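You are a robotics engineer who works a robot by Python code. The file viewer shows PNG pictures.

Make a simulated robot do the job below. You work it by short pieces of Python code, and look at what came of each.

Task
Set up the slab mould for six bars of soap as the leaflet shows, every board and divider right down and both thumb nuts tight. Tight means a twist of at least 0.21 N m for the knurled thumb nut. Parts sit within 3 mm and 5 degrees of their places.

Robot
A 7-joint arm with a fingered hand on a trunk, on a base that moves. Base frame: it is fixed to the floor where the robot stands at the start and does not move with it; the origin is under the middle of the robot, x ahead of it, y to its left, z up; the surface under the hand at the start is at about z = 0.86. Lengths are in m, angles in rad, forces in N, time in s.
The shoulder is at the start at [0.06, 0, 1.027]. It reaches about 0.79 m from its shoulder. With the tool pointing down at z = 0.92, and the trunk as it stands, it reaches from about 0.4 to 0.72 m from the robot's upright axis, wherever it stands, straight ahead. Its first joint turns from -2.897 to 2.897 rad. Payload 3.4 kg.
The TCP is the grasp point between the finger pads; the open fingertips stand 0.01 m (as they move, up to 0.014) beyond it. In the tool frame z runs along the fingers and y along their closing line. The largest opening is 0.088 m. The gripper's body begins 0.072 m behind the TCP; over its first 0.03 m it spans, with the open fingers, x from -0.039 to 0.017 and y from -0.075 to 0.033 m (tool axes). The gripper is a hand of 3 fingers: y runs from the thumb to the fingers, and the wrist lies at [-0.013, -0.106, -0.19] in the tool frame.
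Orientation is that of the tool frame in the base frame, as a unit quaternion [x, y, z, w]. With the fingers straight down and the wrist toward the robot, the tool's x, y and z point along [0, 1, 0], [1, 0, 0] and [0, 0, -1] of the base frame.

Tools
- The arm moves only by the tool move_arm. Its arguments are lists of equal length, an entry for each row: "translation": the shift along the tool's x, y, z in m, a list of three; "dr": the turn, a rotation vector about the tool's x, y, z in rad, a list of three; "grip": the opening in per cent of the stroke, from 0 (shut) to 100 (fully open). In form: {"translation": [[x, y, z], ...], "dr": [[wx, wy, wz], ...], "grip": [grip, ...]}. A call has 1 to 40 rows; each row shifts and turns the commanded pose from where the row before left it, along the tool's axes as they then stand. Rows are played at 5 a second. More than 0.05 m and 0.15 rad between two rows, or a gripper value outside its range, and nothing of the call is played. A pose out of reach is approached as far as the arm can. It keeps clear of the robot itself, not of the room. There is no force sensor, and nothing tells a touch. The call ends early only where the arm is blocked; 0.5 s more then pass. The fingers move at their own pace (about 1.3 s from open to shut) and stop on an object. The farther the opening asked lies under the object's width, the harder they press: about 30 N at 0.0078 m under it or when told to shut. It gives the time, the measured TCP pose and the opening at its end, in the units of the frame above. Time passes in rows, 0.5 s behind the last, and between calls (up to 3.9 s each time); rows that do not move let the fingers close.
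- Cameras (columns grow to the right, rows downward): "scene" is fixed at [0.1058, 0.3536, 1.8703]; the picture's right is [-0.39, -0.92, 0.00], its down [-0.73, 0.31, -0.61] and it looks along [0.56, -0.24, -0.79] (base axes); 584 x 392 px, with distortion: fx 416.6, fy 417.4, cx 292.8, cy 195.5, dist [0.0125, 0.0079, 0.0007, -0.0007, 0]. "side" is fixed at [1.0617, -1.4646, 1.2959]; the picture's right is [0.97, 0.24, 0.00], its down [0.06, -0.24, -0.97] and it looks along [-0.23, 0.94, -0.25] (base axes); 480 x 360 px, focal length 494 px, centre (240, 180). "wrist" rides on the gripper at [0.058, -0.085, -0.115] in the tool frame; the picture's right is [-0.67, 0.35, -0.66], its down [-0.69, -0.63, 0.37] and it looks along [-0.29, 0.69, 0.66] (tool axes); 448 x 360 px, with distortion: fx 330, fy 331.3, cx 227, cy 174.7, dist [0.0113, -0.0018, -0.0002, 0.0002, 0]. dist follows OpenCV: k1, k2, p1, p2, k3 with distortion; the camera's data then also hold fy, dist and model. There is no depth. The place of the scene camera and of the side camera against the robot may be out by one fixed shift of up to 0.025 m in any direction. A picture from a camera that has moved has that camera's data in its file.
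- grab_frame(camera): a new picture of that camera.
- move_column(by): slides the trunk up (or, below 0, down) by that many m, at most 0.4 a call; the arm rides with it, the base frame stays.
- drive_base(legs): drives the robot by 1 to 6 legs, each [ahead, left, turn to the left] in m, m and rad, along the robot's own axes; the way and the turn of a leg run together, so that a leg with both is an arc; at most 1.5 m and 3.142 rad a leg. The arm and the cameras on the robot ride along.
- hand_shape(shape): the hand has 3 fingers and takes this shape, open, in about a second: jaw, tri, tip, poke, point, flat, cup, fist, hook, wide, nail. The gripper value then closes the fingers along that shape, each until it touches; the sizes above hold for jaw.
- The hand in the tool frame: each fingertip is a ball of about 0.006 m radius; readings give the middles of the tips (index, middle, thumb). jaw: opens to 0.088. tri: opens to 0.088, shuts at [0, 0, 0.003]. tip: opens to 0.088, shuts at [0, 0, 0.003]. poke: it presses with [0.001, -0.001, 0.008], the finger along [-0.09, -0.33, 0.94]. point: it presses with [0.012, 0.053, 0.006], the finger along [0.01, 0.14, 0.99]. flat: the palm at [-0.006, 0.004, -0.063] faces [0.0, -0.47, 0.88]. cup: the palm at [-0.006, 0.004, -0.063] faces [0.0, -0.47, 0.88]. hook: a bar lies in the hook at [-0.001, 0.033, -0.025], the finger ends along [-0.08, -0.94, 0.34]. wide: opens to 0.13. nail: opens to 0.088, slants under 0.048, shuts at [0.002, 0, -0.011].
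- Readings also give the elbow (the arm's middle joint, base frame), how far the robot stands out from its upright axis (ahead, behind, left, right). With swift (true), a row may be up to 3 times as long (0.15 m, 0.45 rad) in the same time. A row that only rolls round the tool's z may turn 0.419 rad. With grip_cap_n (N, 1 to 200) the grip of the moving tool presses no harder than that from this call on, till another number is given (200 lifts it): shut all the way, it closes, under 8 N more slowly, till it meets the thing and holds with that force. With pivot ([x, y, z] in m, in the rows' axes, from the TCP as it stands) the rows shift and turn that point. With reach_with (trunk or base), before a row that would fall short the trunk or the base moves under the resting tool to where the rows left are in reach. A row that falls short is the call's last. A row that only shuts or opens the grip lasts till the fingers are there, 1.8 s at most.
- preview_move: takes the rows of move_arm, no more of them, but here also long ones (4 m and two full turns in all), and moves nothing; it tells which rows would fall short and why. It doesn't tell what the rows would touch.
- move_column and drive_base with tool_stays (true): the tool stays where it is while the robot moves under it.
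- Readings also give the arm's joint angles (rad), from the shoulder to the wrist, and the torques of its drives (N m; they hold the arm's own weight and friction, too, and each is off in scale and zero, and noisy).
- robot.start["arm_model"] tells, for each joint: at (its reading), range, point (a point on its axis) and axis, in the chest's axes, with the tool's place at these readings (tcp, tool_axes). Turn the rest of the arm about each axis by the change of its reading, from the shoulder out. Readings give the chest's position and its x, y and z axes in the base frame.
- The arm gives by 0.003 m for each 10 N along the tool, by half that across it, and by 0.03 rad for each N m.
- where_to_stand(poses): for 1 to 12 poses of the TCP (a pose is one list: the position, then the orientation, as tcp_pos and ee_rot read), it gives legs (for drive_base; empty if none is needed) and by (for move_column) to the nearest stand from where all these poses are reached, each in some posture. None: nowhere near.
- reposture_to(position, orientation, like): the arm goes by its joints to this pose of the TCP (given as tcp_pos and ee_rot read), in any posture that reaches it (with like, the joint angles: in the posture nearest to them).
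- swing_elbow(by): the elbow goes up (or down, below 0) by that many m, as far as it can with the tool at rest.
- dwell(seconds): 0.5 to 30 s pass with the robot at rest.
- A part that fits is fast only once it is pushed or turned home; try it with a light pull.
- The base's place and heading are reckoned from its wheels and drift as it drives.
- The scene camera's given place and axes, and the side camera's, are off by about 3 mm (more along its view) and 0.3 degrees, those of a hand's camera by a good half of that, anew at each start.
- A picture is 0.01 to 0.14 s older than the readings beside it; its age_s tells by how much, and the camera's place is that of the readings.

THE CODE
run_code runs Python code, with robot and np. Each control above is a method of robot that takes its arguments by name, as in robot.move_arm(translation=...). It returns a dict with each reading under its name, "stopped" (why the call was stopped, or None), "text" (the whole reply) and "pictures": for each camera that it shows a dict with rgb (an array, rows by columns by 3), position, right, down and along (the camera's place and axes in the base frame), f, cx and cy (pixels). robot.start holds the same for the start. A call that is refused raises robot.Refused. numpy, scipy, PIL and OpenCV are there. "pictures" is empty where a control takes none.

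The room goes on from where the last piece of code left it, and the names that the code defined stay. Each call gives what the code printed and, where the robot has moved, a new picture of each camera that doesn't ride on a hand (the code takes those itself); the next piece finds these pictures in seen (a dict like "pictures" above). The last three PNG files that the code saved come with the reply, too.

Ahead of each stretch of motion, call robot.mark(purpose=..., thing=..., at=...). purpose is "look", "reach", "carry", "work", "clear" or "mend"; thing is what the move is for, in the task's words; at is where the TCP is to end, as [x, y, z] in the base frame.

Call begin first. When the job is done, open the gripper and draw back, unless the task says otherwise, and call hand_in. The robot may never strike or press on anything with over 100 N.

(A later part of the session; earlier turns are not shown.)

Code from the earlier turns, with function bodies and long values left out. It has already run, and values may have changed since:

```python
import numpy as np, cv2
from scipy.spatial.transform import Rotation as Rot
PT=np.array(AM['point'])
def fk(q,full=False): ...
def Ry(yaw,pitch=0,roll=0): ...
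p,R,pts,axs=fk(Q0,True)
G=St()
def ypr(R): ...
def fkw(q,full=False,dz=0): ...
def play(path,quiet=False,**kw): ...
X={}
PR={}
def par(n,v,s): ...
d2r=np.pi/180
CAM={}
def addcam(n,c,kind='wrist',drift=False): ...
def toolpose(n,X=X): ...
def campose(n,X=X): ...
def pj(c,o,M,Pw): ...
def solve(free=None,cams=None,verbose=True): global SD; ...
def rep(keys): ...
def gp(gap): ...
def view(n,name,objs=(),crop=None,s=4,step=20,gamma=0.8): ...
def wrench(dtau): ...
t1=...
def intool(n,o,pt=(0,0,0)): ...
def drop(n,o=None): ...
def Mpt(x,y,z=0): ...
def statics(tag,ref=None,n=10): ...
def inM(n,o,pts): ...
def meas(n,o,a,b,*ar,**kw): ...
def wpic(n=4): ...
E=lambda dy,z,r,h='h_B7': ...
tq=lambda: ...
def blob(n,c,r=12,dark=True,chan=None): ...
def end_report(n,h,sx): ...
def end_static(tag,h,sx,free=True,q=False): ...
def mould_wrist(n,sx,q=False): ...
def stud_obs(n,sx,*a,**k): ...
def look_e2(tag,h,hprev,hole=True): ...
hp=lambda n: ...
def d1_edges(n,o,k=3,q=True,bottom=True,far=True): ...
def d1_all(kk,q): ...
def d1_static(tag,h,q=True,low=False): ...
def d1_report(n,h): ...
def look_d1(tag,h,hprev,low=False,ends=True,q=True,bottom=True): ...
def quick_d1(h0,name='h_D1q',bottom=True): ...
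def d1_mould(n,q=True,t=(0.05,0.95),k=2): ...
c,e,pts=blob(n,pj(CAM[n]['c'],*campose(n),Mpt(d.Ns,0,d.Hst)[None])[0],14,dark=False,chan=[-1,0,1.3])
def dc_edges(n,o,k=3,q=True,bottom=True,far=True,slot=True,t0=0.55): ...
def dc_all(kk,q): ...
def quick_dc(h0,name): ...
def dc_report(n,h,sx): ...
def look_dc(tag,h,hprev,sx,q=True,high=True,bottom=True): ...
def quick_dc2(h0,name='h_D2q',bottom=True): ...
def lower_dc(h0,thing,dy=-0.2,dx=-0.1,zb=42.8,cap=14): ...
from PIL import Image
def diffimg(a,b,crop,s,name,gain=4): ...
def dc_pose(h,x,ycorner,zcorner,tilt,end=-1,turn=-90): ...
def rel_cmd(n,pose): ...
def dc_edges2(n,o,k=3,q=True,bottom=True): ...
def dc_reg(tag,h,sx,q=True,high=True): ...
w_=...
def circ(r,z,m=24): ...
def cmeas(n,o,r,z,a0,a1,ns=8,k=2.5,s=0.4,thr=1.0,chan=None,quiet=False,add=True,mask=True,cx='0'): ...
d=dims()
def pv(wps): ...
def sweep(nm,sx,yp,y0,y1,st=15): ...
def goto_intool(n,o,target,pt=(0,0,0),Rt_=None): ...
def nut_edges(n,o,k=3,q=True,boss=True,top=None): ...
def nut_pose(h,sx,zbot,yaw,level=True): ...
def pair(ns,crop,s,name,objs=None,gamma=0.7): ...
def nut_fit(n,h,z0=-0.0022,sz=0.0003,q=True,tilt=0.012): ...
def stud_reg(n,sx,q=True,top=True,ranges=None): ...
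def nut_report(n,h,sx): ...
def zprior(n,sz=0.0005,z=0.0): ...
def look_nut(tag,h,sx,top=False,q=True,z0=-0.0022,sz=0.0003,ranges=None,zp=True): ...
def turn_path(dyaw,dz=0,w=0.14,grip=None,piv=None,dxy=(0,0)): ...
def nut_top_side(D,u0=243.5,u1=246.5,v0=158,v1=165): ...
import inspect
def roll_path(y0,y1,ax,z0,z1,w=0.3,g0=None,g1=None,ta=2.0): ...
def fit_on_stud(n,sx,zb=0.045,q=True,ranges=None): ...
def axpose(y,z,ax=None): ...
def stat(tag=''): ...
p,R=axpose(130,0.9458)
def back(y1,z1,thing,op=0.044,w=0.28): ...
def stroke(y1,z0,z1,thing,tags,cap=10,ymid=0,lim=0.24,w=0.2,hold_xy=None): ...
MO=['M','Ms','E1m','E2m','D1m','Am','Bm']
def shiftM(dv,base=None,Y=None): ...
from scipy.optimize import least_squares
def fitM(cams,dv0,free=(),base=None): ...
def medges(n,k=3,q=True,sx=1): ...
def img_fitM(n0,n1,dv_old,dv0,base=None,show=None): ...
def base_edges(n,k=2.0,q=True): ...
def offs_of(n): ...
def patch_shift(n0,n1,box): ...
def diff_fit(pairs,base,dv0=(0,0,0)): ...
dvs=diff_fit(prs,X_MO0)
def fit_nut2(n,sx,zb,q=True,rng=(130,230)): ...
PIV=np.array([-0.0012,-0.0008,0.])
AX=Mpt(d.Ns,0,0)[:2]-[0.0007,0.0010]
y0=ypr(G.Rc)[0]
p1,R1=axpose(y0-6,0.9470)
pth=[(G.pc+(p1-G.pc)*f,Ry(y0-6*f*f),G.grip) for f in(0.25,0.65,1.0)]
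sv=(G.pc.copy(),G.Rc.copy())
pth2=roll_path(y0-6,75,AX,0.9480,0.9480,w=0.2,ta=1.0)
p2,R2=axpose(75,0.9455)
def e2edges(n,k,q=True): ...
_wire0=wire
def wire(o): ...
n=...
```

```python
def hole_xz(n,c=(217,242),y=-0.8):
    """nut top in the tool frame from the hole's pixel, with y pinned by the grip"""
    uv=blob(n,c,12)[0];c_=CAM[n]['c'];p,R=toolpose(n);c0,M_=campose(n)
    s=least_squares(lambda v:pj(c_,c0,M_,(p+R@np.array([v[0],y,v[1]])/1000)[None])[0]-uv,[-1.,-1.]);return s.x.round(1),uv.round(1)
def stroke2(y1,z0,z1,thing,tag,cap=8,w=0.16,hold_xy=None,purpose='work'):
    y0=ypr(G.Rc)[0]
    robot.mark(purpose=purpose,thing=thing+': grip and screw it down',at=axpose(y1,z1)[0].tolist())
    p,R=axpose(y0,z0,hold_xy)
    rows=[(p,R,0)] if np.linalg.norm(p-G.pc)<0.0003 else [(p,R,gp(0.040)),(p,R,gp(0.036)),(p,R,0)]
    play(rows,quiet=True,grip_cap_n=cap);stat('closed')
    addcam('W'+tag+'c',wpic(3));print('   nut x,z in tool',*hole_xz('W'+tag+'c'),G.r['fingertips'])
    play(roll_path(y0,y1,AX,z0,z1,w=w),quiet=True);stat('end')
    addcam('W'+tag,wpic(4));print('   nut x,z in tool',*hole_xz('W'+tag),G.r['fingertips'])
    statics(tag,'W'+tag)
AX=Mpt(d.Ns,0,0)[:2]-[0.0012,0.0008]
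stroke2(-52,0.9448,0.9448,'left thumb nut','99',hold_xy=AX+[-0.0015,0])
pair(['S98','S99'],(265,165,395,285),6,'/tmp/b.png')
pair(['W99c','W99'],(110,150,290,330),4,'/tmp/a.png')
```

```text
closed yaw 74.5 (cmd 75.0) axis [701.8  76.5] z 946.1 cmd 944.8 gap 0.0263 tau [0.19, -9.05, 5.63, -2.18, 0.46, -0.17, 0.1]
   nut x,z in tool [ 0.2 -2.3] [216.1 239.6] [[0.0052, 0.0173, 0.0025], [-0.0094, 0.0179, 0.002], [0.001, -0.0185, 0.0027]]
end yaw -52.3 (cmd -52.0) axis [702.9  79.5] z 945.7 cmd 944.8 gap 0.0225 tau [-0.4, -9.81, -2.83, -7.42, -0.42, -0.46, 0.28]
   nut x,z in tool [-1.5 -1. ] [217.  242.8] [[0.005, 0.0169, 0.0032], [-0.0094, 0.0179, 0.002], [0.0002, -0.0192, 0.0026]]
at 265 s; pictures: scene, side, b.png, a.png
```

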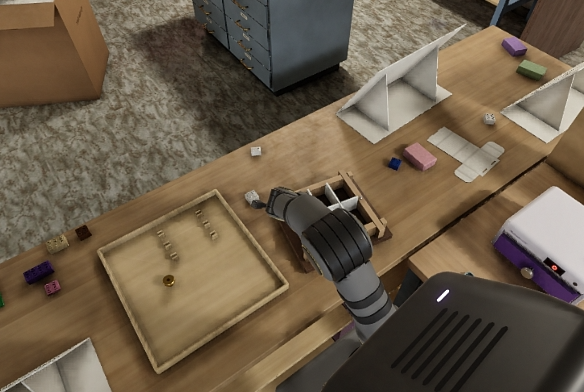

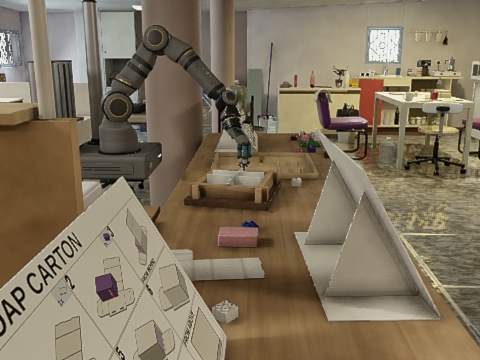

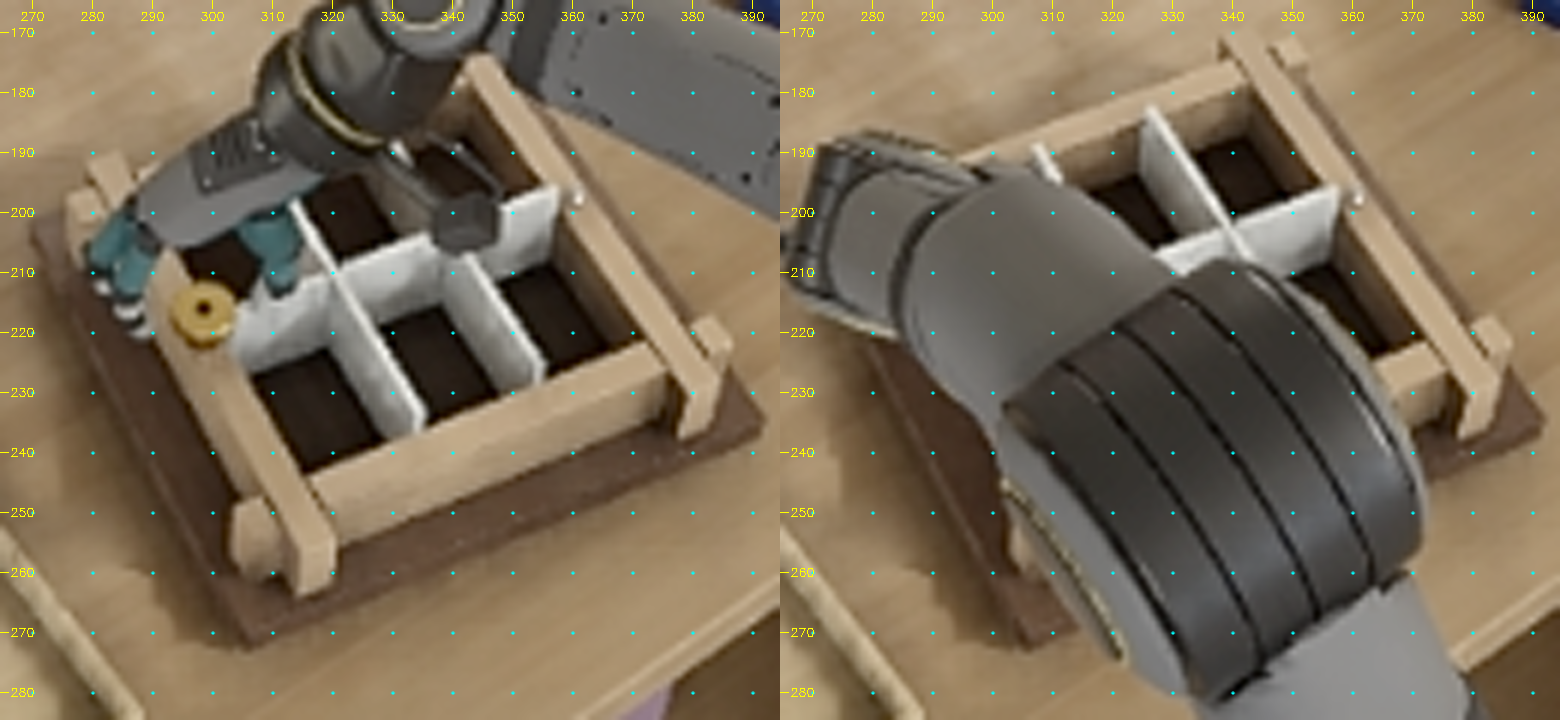

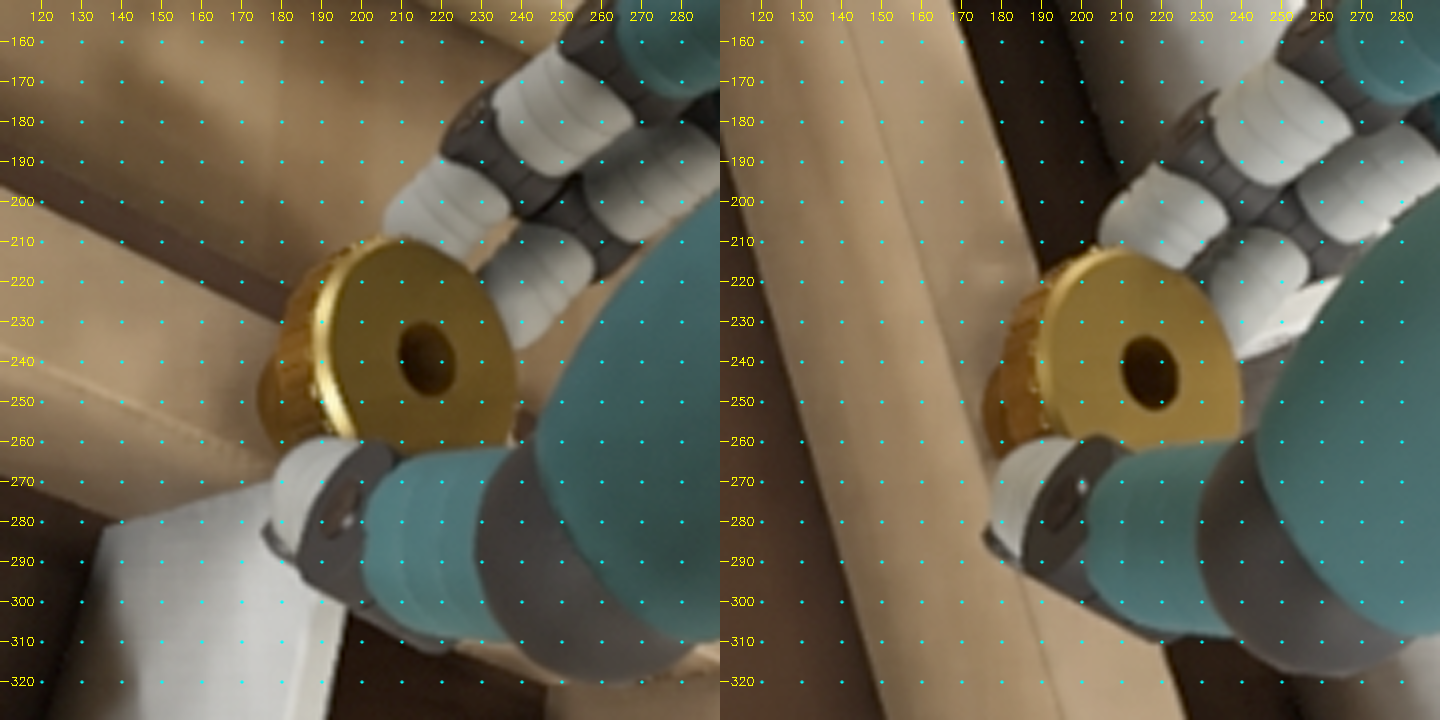

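```python
p,R,pts,axs=fkw(G.q,True)
print('J7 in tool: force arm',R.T@np.cross(axs[6],p-pts[6]),'axis',R.T@axs[6])
t1=tq();r1=G.R.copy();p1=G.p.copy()
robot.mark(purpose='work',thing='left thumb nut: open and roll the hand back for the next stroke',at=axpose(75,0.9450)[0].tolist())
play([(G.pc.copy(),G.Rc.copy(),gp(0.042))],quiet=True);stat('open')
w_=wrench(t1-tq());print('wrench released',w_.round(2),'in tool',(G.R.T@w_[:3]).round(1),(G.R.T@w_[3:]).round(2))
addcam('W100',wpic(8));n='W100'
PR['p_'+n]=(np.array([-0.0003,0.0003,-0.0008,0,0,0]),np.array([0.001]*3+[0.12*d2r]*3))
view('W100','/tmp/a.png',['E2m','D1x','Am'],s=3,step=20,gamma=0.7)
```

```text
Traceback (most recent call last):
  File "code171", line 1, in <module>
    p,R,pts,axs=fkw(G.q,True)
                ~~~^^^^^^^^^^
  File "code14", line 5, in fkw
    c,C=chest();c=c+[0,0,dz];o=fk(q,full)
                               ~~^^^^^^^^
  File "code4", line 12, in fk
    pts.append(R@PT[i]+p);axs.append(R@AX[i])
                                     ~^~~~~~
ValueError: matmul: Input operand 1 does not have enough dimensions (has 0, gufunc core with signature (n?,k),(k,m?)->(n?,m?) requires 1)
at 265 s; pictures: none, as the robot has not moved
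```

```python
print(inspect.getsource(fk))
SAX=AX.copy()
am=robot.start['arm_model'];print(type(am), am.keys() if hasattr(am,'keys') else am[0])
```

```text
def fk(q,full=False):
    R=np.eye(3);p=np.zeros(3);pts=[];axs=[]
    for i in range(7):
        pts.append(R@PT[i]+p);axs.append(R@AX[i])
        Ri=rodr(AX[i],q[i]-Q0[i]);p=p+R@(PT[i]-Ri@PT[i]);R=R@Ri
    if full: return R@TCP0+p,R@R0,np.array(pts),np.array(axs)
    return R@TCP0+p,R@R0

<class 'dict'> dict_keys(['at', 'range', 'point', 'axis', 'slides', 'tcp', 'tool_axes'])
at 265 s; pictures: none, as the robot has not moved
```

```python
AX=np.array(am['axis'],float);AX=AX/np.linalg.norm(AX,axis=1)[:,None]
print(np.allclose(PT,np.array(am['point'])), fkw(G.q)[0],G.p)
def axpose(y,z,ax=None):
    ax=SAX if ax is None else ax;R=Ry(y);p=np.r_[ax,0]-R@PIV;p[2]=z;return p,R
def back(y1,z1,thing,op=0.042,w=0.22,zmid=None,opened=False):
    y0=ypr(G.Rc)[0];pth=roll_path(y0,y1,SAX,G.pc[2]+0.0005,z1,w=w,g0=gp(op))
    if zmid is not None:
        m=len(pth);pth=[(p+[0,0,zmid*min(1,(i+1)/2,(m-1-i)/3)],R,g) for i,(p,R,g) in enumerate(pth)]
    robot.mark(purpose='work',thing=thing+': open and roll the hand back for the next stroke',at=pth[-1][0].tolist())
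    play(([] if opened else [(G.pc.copy(),G.Rc.copy(),gp(op))])+pth,quiet=True);stat('back')
def stroke2(y1,z0,z1,thing,tag,cap=8,w=0.16,hold_xy=None,purpose='work'):
    y0=ypr(G.Rc)[0]
    robot.mark(purpose=purpose,thing=thing+': grip and screw it down',at=axpose(y1,z1)[0].tolist())
    p,R=axpose(y0,z0,hold_xy)
    rows=[(p,R,0)] if np.linalg.norm(p-G.pc)<0.0003 else [(p,R,gp(0.040)),(p,R,gp(0.036)),(p,R,0)]
    play(rows,quiet=True,grip_cap_n=cap);stat('closed')
    addcam('W'+tag+'c',wpic(3));print('   nut x,z in tool',*hole_xz('W'+tag+'c'),G.r['fingertips'])
    play(roll_path(y0,y1,SAX,z0,z1,w=w),quiet=True);stat('end')
    addcam('W'+tag,wpic(4));print('   nut x,z in tool',*hole_xz('W'+tag),G.r['fingertips'])
    statics(tag,'W'+tag)
def release(thing,ynext,op=0.042):
    t1=tq()
    robot.mark(purpose='work',thing=thing+': open and roll the hand back for the next stroke',at=axpose(ynext,G.pc[2])[0].tolist())
    play([(G.pc.copy(),G.Rc.copy(),gp(op))],quiet=True);stat('open')
    w_=wrench(t1-tq());print('wrench released',w_.round(2),'in tool',(G.R.T@w_[:3]).round(1),(G.R.T@w_[3:]).round(2))
p,R,pts,axs=fkw(G.q,True)
print('J7 in tool: force arm',R.T@np.cross(axs[6],p-pts[6]),'axis',R.T@axs[6])
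release('left thumb nut',75)
addcam('W100',wpic(8));n='W100'
PR['p_'+n]=(np.array([-0.0003,0.0003,-0.0008,0,0,0]),np.array([0.001]*3+[0.12*d2r]*3))
view('W100','/tmp/a.png',['E2m','D1x','Am'],s=3,step=20,gamma=0.7)
```

```text
True [0.7051 0.0784 0.9463] [0.7043 0.0796 0.9457]
J7 in tool: force arm [ 0.0297  0.0101 -0.0076] axis [0.     0.6018 0.7987]
open yaw -52.3 (cmd -52.0) axis [703.6  80. ] z 946.6 cmd 944.8 gap 0.0404 tau [-0.13, -8.24, -2.16, -4.64, -0.12, 0.05, 0.07]
wrench released [-4.98 -0.86 -2.62  0.48  0.09  0.3 ] in tool [-4.5 -2.4  2.6] [ 0.44  0.23 -0.3 ]
at 267 s; pictures: scene, side, a.png
```

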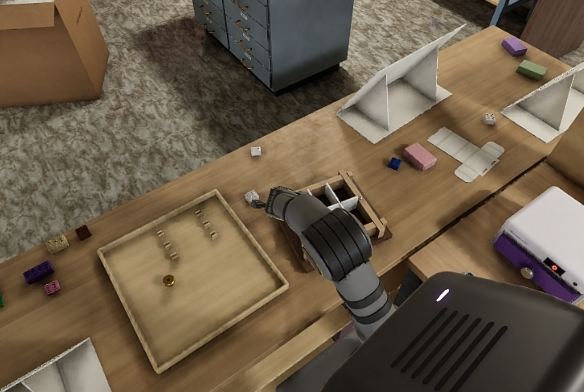

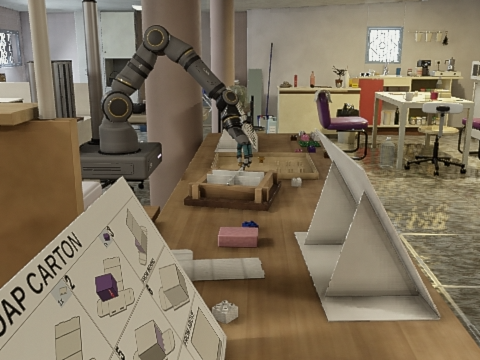

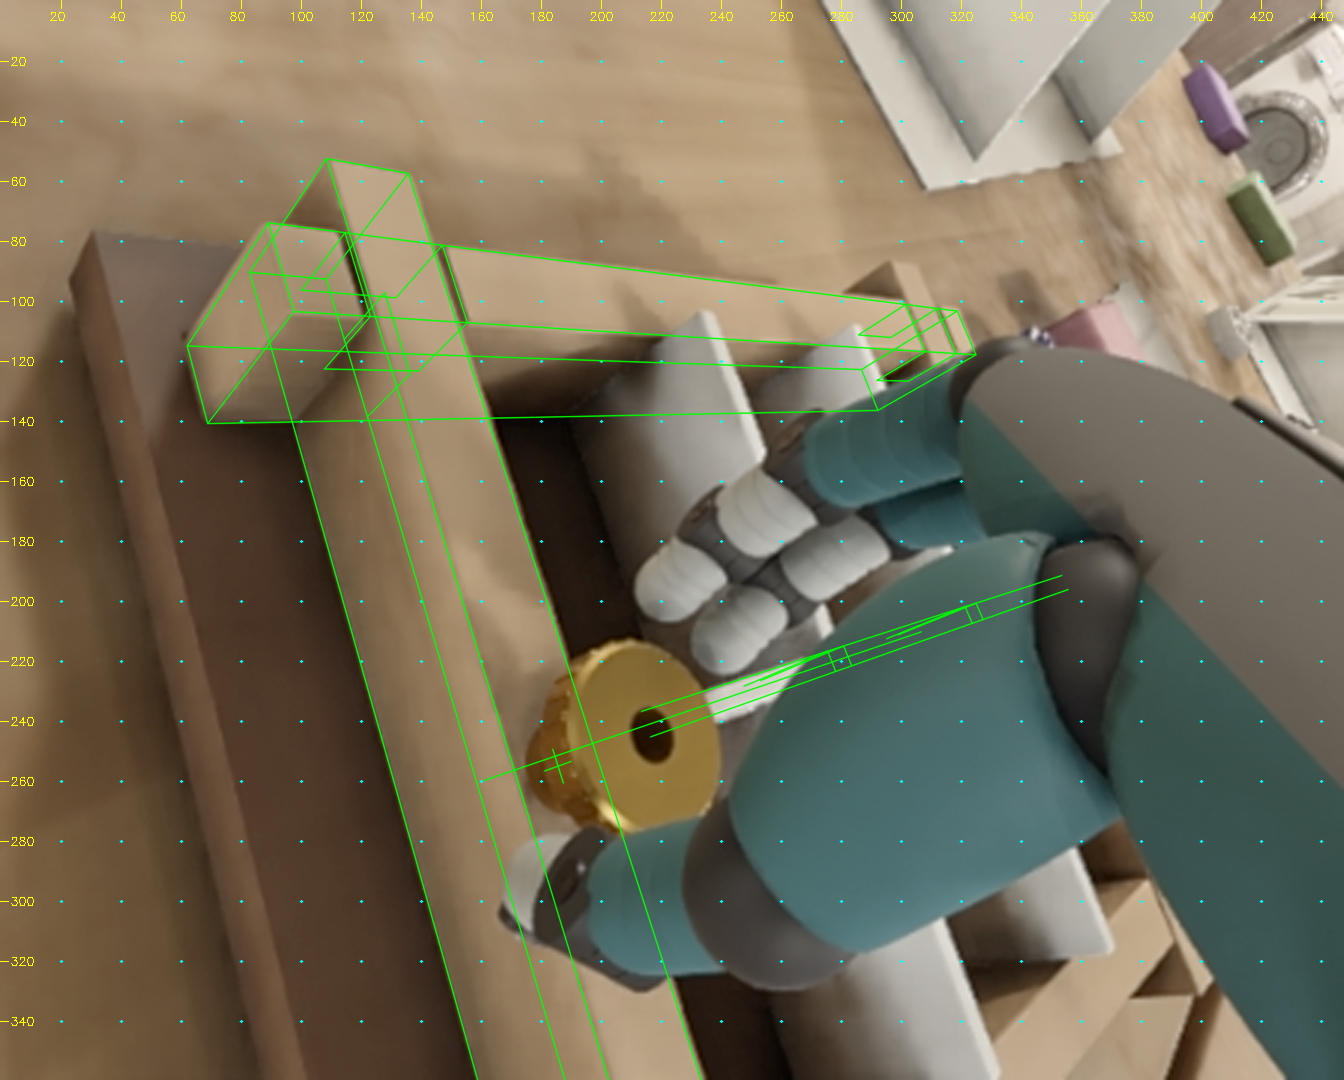

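```python
def edges_neg(n,k,q=True):
    for o in MO+['D1x']: drop(n,o)
    kw=dict(k=k,s=0.5,quiet=q)
    meas(n,'E2m','-Le/2,Te/2,0','Le/2,Te/2,0',0.18,0.40,ns=8,thr=3,**kw)
    meas(n,'E2m','-Le/2,Te/2,0','Le/2,Te/2,0',0.65,0.72,ns=3,thr=3,**kw)
    meas(n,'E2m','-Le/2,-Te/2,0','-Le/2,Te/2,0',0.2,0.8,ns=4,thr=1,**kw)
    meas(n,'Am','-Ls/2,-Ts/2,0','Ls/2,-Ts/2,0',0.5,0.85,ns=6,thr=1,**kw)
    meas(n,'M','Bx/2,-By/2,0','Bx/2,By/2,0',0.05,0.65,ns=10,thr=2,**kw)
    meas(n,'M','-Bx/2,-By/2,0','Bx/2,-By/2,0',0.88,0.98,ns=4,thr=1,**kw)
n='W100'
PR['p_'+n]=(np.array([-0.0003,0.0003,-0.0008,0,0,0]),np.array([0.0015]*3+[0.15*d2r]*3))
for kk in(3,2): edges_neg(n,kk,kk>2);solve(['p_'+n],[n],kk==2)
o=fit_nut2(n,1,0.041,q=False)
view(n,'/tmp/a.png',[],crop=(160,200,260,300),s=9,step=10,gamma=0.7)
c0,M_=campose(n)
from PIL import ImageDraw
im=Image.open('/tmp/a.png').convert('RGB');dr_=ImageDraw.Draw(im)
for zb,col in((0.0394,(255,0,0)),(0.0410,(0,255,0))):
    P=np.array([Mpt(d.Ns+d.Rb*np.cos(a),d.Rb*np.sin(a),zb) for a in np.linspace(0,2*np.pi,40)]);uv=(pj(CAM[n]['c'],c0,M_,P)+0.5-[160,200])*9
    for u in uv: dr_.ellipse([u[0]-1.5,u[1]-1.5,u[0]+1.5,u[1]+1.5],fill=col)
im.save('/tmp/a.png')
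```

```text
W100 E2m -Le/2,Te/2,0 | Le/2,Te/2,0 [-0.2, -0.4, -0.1, -0.2, -0.1, -0.1, -0.3, -0.1]
W100 E2m -Le/2,Te/2,0 | Le/2,Te/2,0 [0.1, 0.1]
W100 E2m -Le/2,-Te/2,0 | -Le/2,Te/2,0 [0.6, 0.6, 0.8, 0.6]
W100 Am -Ls/2,-Ts/2,0 | Ls/2,-Ts/2,0 [0.3, 0.2, 0.3, 0.1, -0.0, -0.1]
W100 M Bx/2,-By/2,0 | Bx/2,By/2,0 [0.4, 0.4, 0.1, 0.1, 0.0, -0.0, -0.0, -0.2, 0.1]
W100 M -Bx/2,-By/2,0 | Bx/2,-By/2,0 [2.1, -0.1, 0.2, 0.6]
rms 0.94 n 33 it 1
W100 nut_W100 Rh 0 [0.0, 0.1, 0.1, 0.1, 0.1, 0.2, 0.0, 0.0, 0.2, 0.1, 0.2, 0.2]
rms 0.88 n 45 it 1
nut_W100 [703.34, 78.2, 944.99, -0.0, -0.24, 0.04] ± [0.23, 0.29, 0.37, 0.06, 0.53, 0.55]
p_W100 [0.92, -0.76, -1.69, -0.02, -0.08, -0.09] ± [0.24, 0.21, 0.29, 0.12, 0.11, 0.09]
bottom/top in M [[0.02, -0.36, 40.16], [0.11, -0.38, 63.36]] top in tool [-2.67 -0.63  0.27] (array([0.0026, 0.0019, 0.0005]), array([ 0.0024, -0.003 , -0.0061]))
at 267 s; pictures: a.png
```

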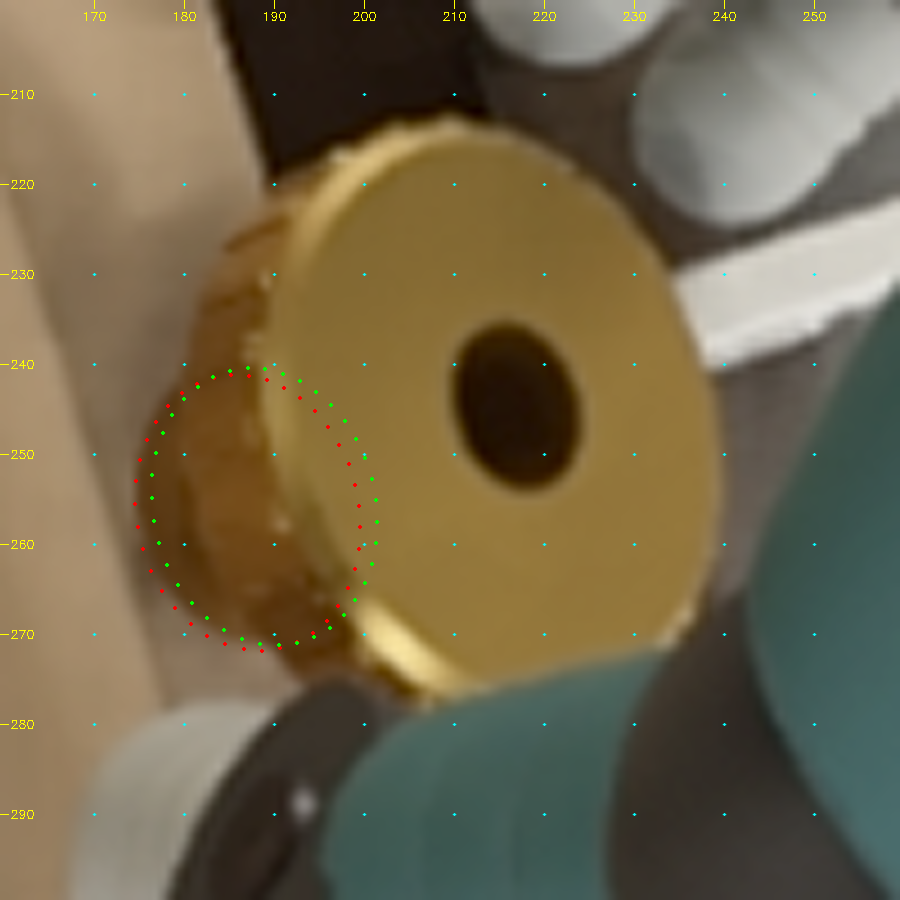

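```python
SAX=Mpt(d.Ns,0,0)[:2]-[0.0022,0.0011]
back(72,0.9443,'left thumb nut',zmid=0.002,opened=True)
addcam('W101o',wpic(6));n='W101o'
PR['p_'+n]=(np.array([0.0003,0.0,-0.0013,0,0,0]),np.array([0.001]*3+[0.12*d2r]*3))
for kk in(4,2): e2edges(n,kk,kk>2);solve(['p_'+n],[n],kk==2)
o=fit_nut2(n,1,0.041)
e=intool(n,o)-np.array([-1.2,-0.8,-0.5]);print('tool error',e)
if np.abs(e).max()<2.2:
    stroke2(-50,0.9443,0.9441,'left thumb nut','101')
    pair(['W101c','W101'],(110,150,290,330),4,'/tmp/a.png')
    pair(['S99','S101'],(265,165,395,285),6,'/tmp/b.png')
```

```text
back yaw 71.7 (cmd 72.0) axis [701.9  77.4] z 945.6 cmd 944.3 gap 0.0404 tau [-0.58, -8.53, 5.3, -2.63, 0.51, -0.11, 0.07]
W101o E2m -Le/2,-Te/2,0 | Le/2,-Te/2,0 [-0.0, -0.0, -0.0, 0.0, 0.0, -0.0, 0.0, -0.0, 0.0, -0.0]
rms 0.06 n 10 it 0
rms 0.31 n 22 it 1
nut_W101o [702.87, 78.04, 945.8, -0.0, 0.18, -0.19] ± [0.29, 0.27, 0.59, 0.06, 0.54, 0.54]
p_W101o [1.32, -0.26, -1.62, -0.01, 0.01, 0.01] ± [0.56, 0.37, 0.73, 0.12, 0.12, 0.1]
bottom/top in M [[0.04, 0.01, 40.97], [-0.03, 0.09, 64.17]] top in tool [-0.08 -0.99 -1.8 ] (array([ 0.0033,  0.0009, -0.0003]), array([ 0.0025, -0.0046, -0.0045]))
tool error [ 1.1236 -0.1932 -1.2987]
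closed yaw 71.7 (cmd 72.0) axis [702.9  76.9] z 944.7 cmd 944.3 gap 0.0235 tau [-0.86, -8.97, 6.12, -2.2, 0.76, -0.38, 0.13]
   nut x,z in tool [ 0.1 -2.4] [216.4 239.7] [[0.0043, 0.0168, 0.0026], [-0.0097, 0.017, 0.0034], [-0.0005, -0.0187, 0.0035]]
end yaw -50.2 (cmd -50.0) axis [702.7  78.1] z 944.6 cmd 944.1 gap 0.0209 tau [-0.93, -8.28, -3.55, -6.54, 0.05, -0.73, 0.27]
   nut x,z in tool [-1.  -0.4] [215.3 242.4] [[0.0043, 0.0168, 0.0026], [-0.0091, 0.0156, 0.0035], [-0.0005, -0.0187, 0.0035]]
at 275 s; pictures: scene, side, a.png, b.png
```

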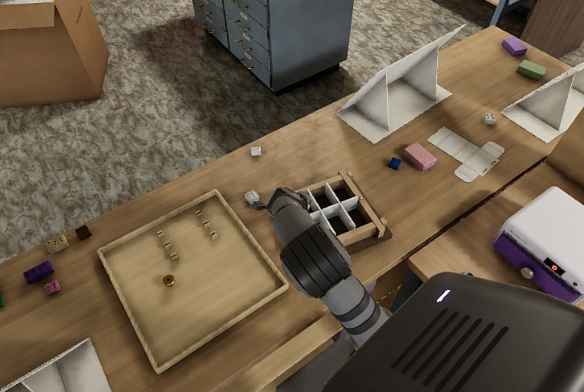

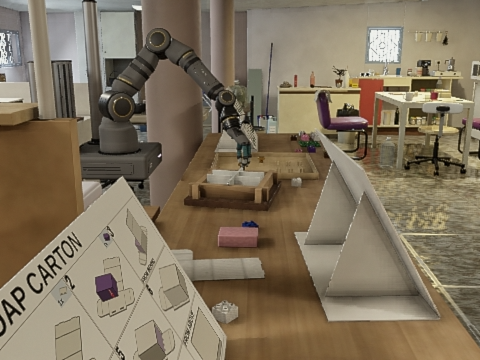

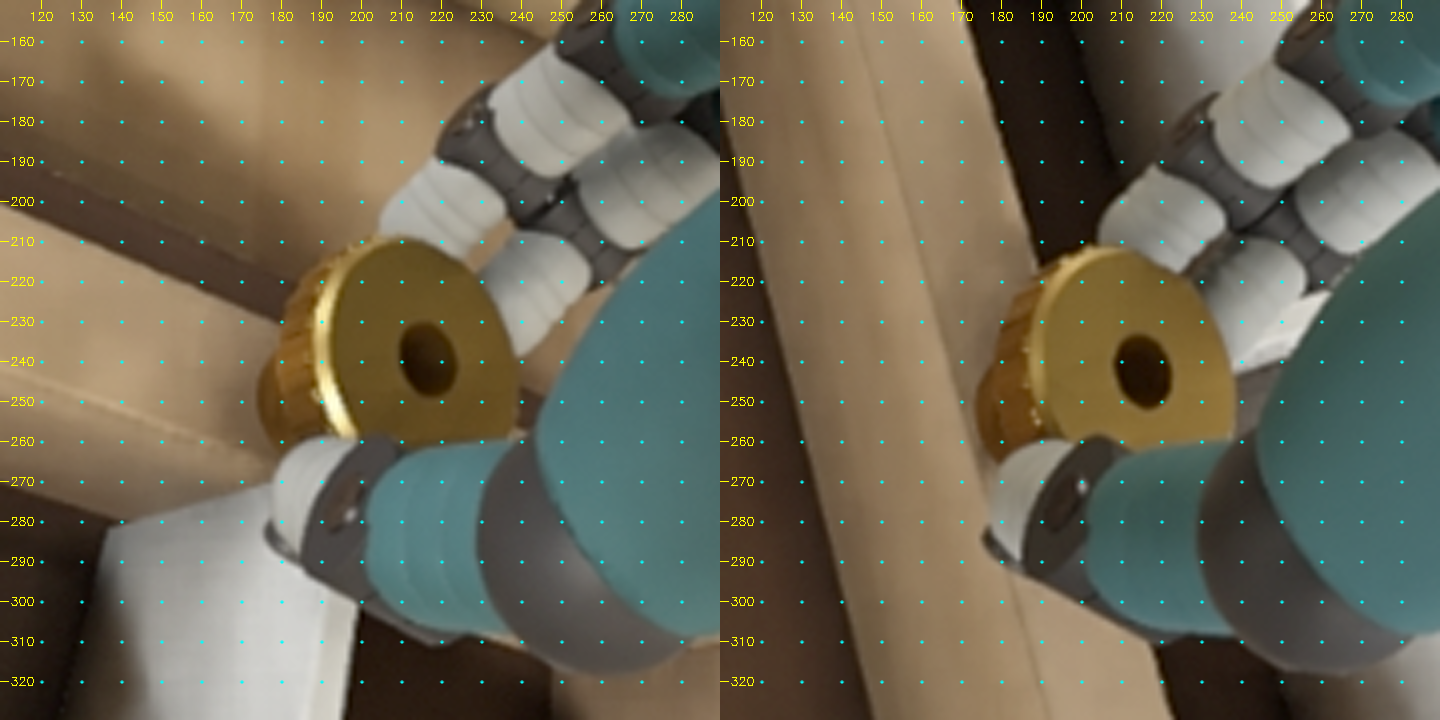

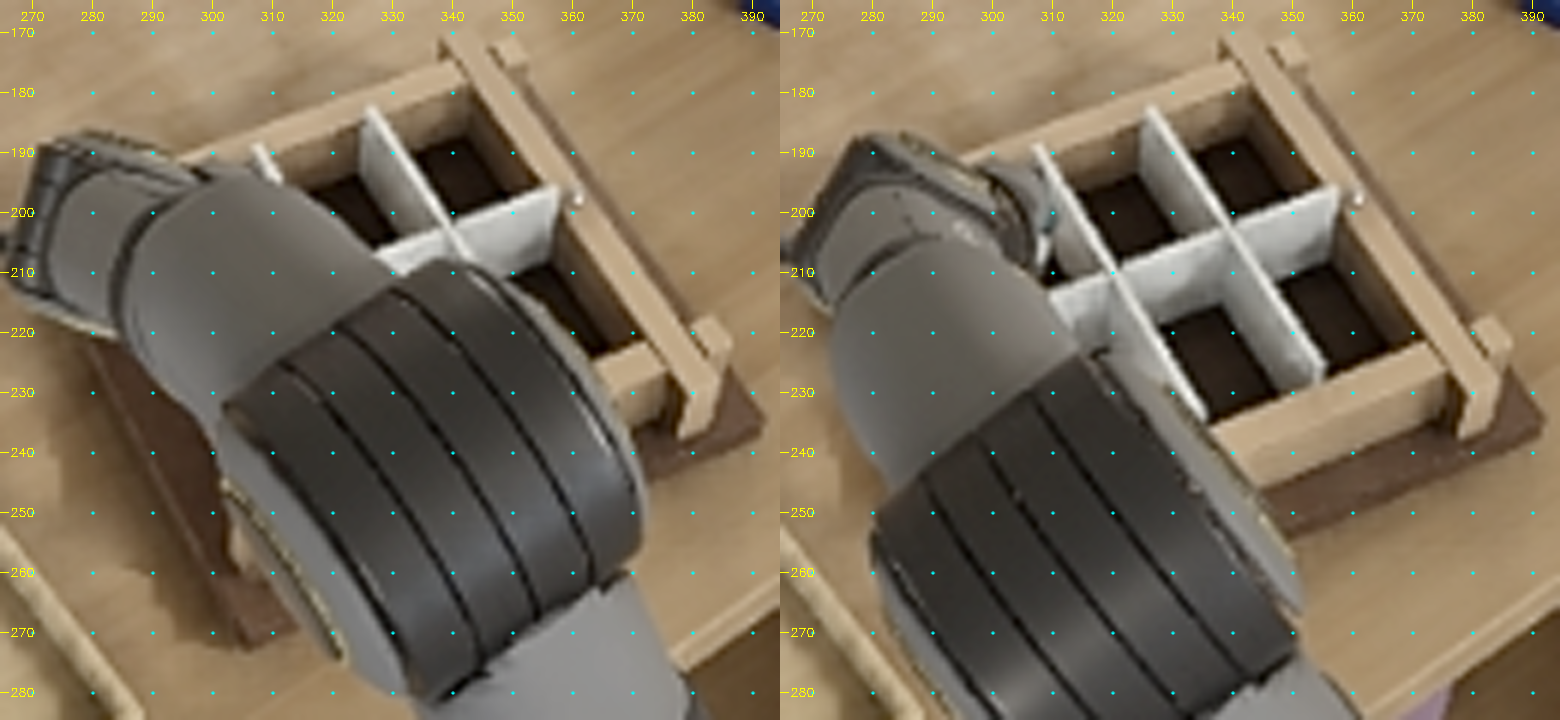

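```python
SIGT=np.array([0.3,0.3,0.25,0.25,0.07,0.07,0.03])
def twist(dtau,q=None,sm=0.06,show=True):
    """load the hand puts on the nut: force (tool axes) and twist about tool z (clockwise from above positive)"""
    p,R,pts,axs=fkw(G.q if q is None else q,True);c=p+R@np.array([PIV[0],PIV[1],0.003])
    J=np.c_[np.cross(axs,c-pts)@R,axs@R];A=np.r_[J/SIGT[:,None],np.array([[0,0,0,1/sm,0,0],[0,0,0,0,1/sm,0]])];b=np.r_[dtau/SIGT,0,0]
    x=np.linalg.lstsq(A,b,rcond=None)[0];sd=np.sqrt(np.diag(np.linalg.inv(A.T@A)))
    if show: print('F',x[:3].round(1),'M',x[3:5].round(2),'twist %.3f ± %.3f'%(x[5],sd[5]),'chi',(A@x-b).round(1))
    return x
def release(thing,ynext,op=0.042):
    t1=tq()
    robot.mark(purpose='work',thing=thing+': open and roll the hand back for the next stroke',at=axpose(ynext,G.pc[2])[0].tolist())
    play([(G.pc.copy(),G.Rc.copy(),gp(op))],quiet=True);stat('open');return twist(t1-tq())
print('stroke before');twist(np.array([-0.4,-9.81,-2.83,-7.42,-0.42,-0.46,0.28])-[-0.13,-8.24,-2.16,-4.64,-0.12,0.05,0.07],q=CAM['W100']['c']['q'])
release('left thumb nut',72)
addcam('W102',wpic(8));n='W102'
PR['p_'+n]=(np.array([0.0005,-0.0003,-0.0013,0,0,0]),np.array([0.0015]*3+[0.15*d2r]*3))
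for kk in(3,2): edges_neg(n,kk,True);solve(['p_'+n],[n],kk==2)
o=fit_nut2(n,1,0.040)
pair(['W100','W102'],(160,200,260,300),7,'/tmp/a.png')
```

```text
stroke before
F [ 3.2  2.4 -3.4] M [-0.01 -0.02] twist 0.093 ± 0.047 chi [ 1.  -1.   0.3  0.9  0.1 -0.5  0.  -0.2 -0.4]
open yaw -50.2 (cmd -50.0) axis [703.2  78.3] z 944.5 cmd 944.1 gap 0.0414 tau [-0.06, -7.53, -3.21, -4.52, -0.06, -0.11, 0.08]
F [ 3.   0.7 -2.1] M [ 0.   -0.01] twist 0.111 ± 0.047 chi [ 1.1 -1.2  1.1  0.7 -0.6 -0.2  0.3  0.  -0.2]
rms 0.84 n 32 it 1
rms 0.81 n 44 it 1
nut_W102 [703.47, 78.22, 944.53, -0.0, -0.19, -0.01] ± [0.23, 0.29, 0.38, 0.06, 0.53, 0.55]
p_W102 [0.72, -0.2, -0.11, -0.04, -0.11, -0.01] ± [0.24, 0.21, 0.3, 0.12, 0.11, 0.09]
bottom/top in M [[0.05, -0.51, 39.7], [0.13, -0.51, 62.9]] top in tool [-1.71 -0.83 -0.29] (array([0.0031, 0.0015, 0.0001]), array([ 0.0012, -0.002 , -0.0043]))
at 277 s; pictures: scene, side, a.png
```

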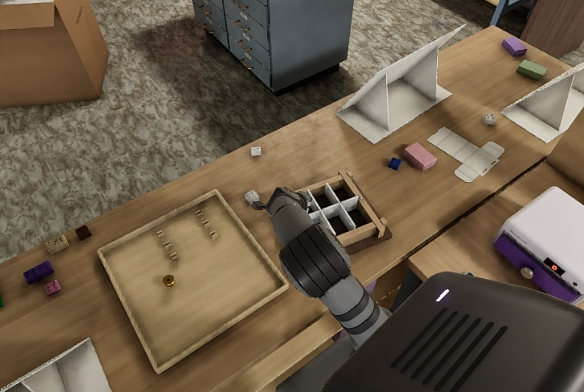

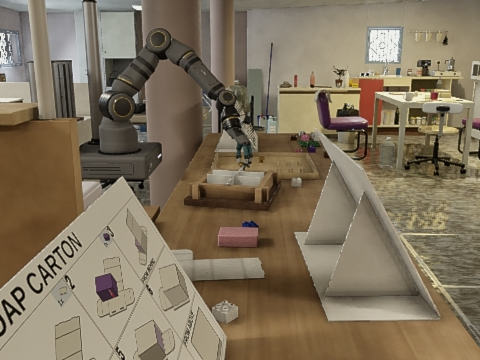

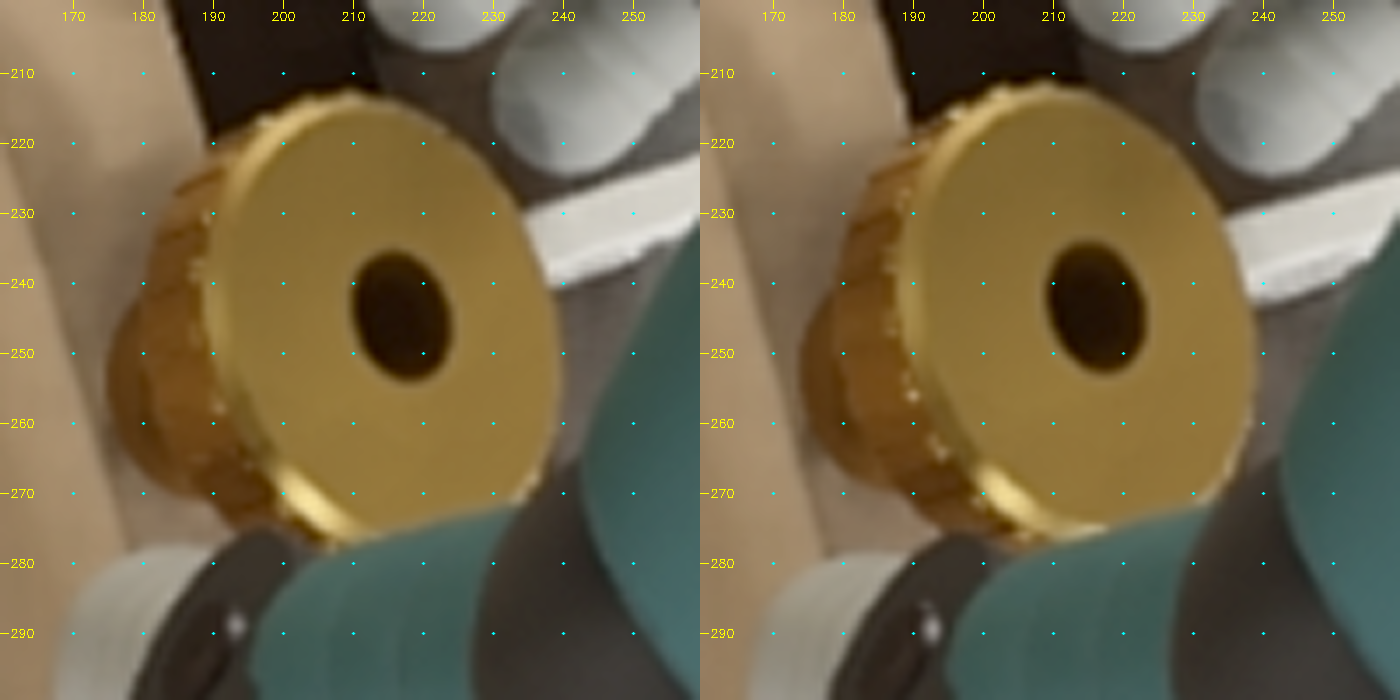

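```python
def check_open(tag,sx=1,zb=0.040,edges=None):
    n='W'+tag;addcam(n,wpic(6))
    PR['p_'+n]=(np.array([0.0003,0.0,-0.0013,0,0,0]),np.array([0.001]*3+[0.12*d2r]*3))
    for kk in(4,2): (edges or e2edges)(n,kk,True);solve(['p_'+n],[n],False)
    o=fit_nut2(n,sx,zb);e=intool(n,o)-np.array([-1.2,-0.8,-0.5]);print('tool error',e.round(1));return e
def stroke3(ys,z0,z1,thing,tag,cap=10,w=0.16,hold_xy=None,lim=0.36):
    y0=ypr(G.Rc)[0]
    robot.mark(purpose='work',thing=thing+': grip and screw it down',at=axpose(ys[-1],z1)[0].tolist())
    p,R=axpose(y0,z0,hold_xy)
    rows=[(p,R,0)] if np.linalg.norm(p-G.pc)<0.0003 else [(p,R,gp(0.040)),(p,R,gp(0.036)),(p,R,0)]
    play(rows,quiet=True,grip_cap_n=cap);stat('closed')
    addcam('W'+tag+'c',wpic(3));print('   nut x,z in tool',*hole_xz('W'+tag+'c'))
    f=lambda y:z0+(z1-z0)*(y-y0)/(ys[-1]-y0);a=y0
    for i,b in enumerate(ys):
        play(roll_path(a,b,SAX,f(a),f(b),w=w),quiet=True);stat('at');a=b
        n='W'+tag+'_%d'%i;addcam(n,wpic(4));print('   nut x,z in tool',*hole_xz(n),'roterr',np.degrees(Rot.from_matrix(G.Rc.T@CAM[n]['tool'][1]).as_rotvec()).round(2))
        if G.r['joint torques'][6]>lim: print('torque up');break
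    statics(tag,n);return n
SAX=Mpt(d.Ns,0,0)[:2]-[0.0026,0.0011]
back(70,0.9442,'left thumb nut',zmid=0.002,opened=True)
e=check_open('103o')
if np.abs(e).max()<2.2:
    n=stroke3([10,-48],0.9442,0.9439,'left thumb nut','103')
    pair(['W103c',n],(110,150,290,330),4,'/tmp/a.png')
    pair(['S101','S103'],(265,165,395,285),6,'/tmp/b.png')
```

```text
back yaw 69.6 (cmd 70.0) axis [702.   77.9] z 946.0 cmd 944.2 gap 0.0412 tau [0.34, -9.34, 5.21, -2.81, 0.4, -0.17, 0.12]
rms 0.27 n 22 it 0
nut_W103o [702.91, 78.05, 945.25, -0.0, 0.09, -0.2] ± [0.29, 0.27, 0.62, 0.06, 0.55, 0.54]
p_W103o [0.96, -0.54, -1.73, -0.01, 0.01, 0.0] ± [0.57, 0.35, 0.73, 0.12, 0.12, 0.1]
bottom/top in M [[0.01, -0.02, 40.42], [-0.03, 0.06, 63.62]] top in tool [-0.28 -1.16 -0.02] (array([0.0035, 0.0011, 0.001 ]), array([ 0.0049, -0.    , -0.0053]))
tool error [ 0.9 -0.4  0.5]
closed yaw 69.6 (cmd 70.0) axis [701.9  77.5] z 945.8 cmd 944.2 gap 0.0214 tau [-0.18, -8.95, 5.39, -2.71, 0.59, -0.15, 0.12]
   nut x,z in tool [-0.4 -0. ] [213.9 241.7]
at yaw 9.5 (cmd 10.0) axis [703.6  77.9] z 945.8 cmd 944.0 gap 0.0208 tau [-0.77, -8.39, 1.48, -5.72, 0.24, -1.17, 0.2]
   nut x,z in tool [-0.9  1.1] [213.1 243. ] roterr [-0.38  0.31  0.53]
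at yaw -48.2 (cmd -48.0) axis [702.9  79. ] z 946.8 cmd 943.9 gap 0.0208 tau [-0.32, -7.85, -5.38, -5.65, -0.02, -0.76, 0.23]
   nut x,z in tool [-1.4  1.4] [213.4 243.7] roterr [-0.02  0.15  0.19]
at 286 s; pictures: scene, side, a.png, b.png
```

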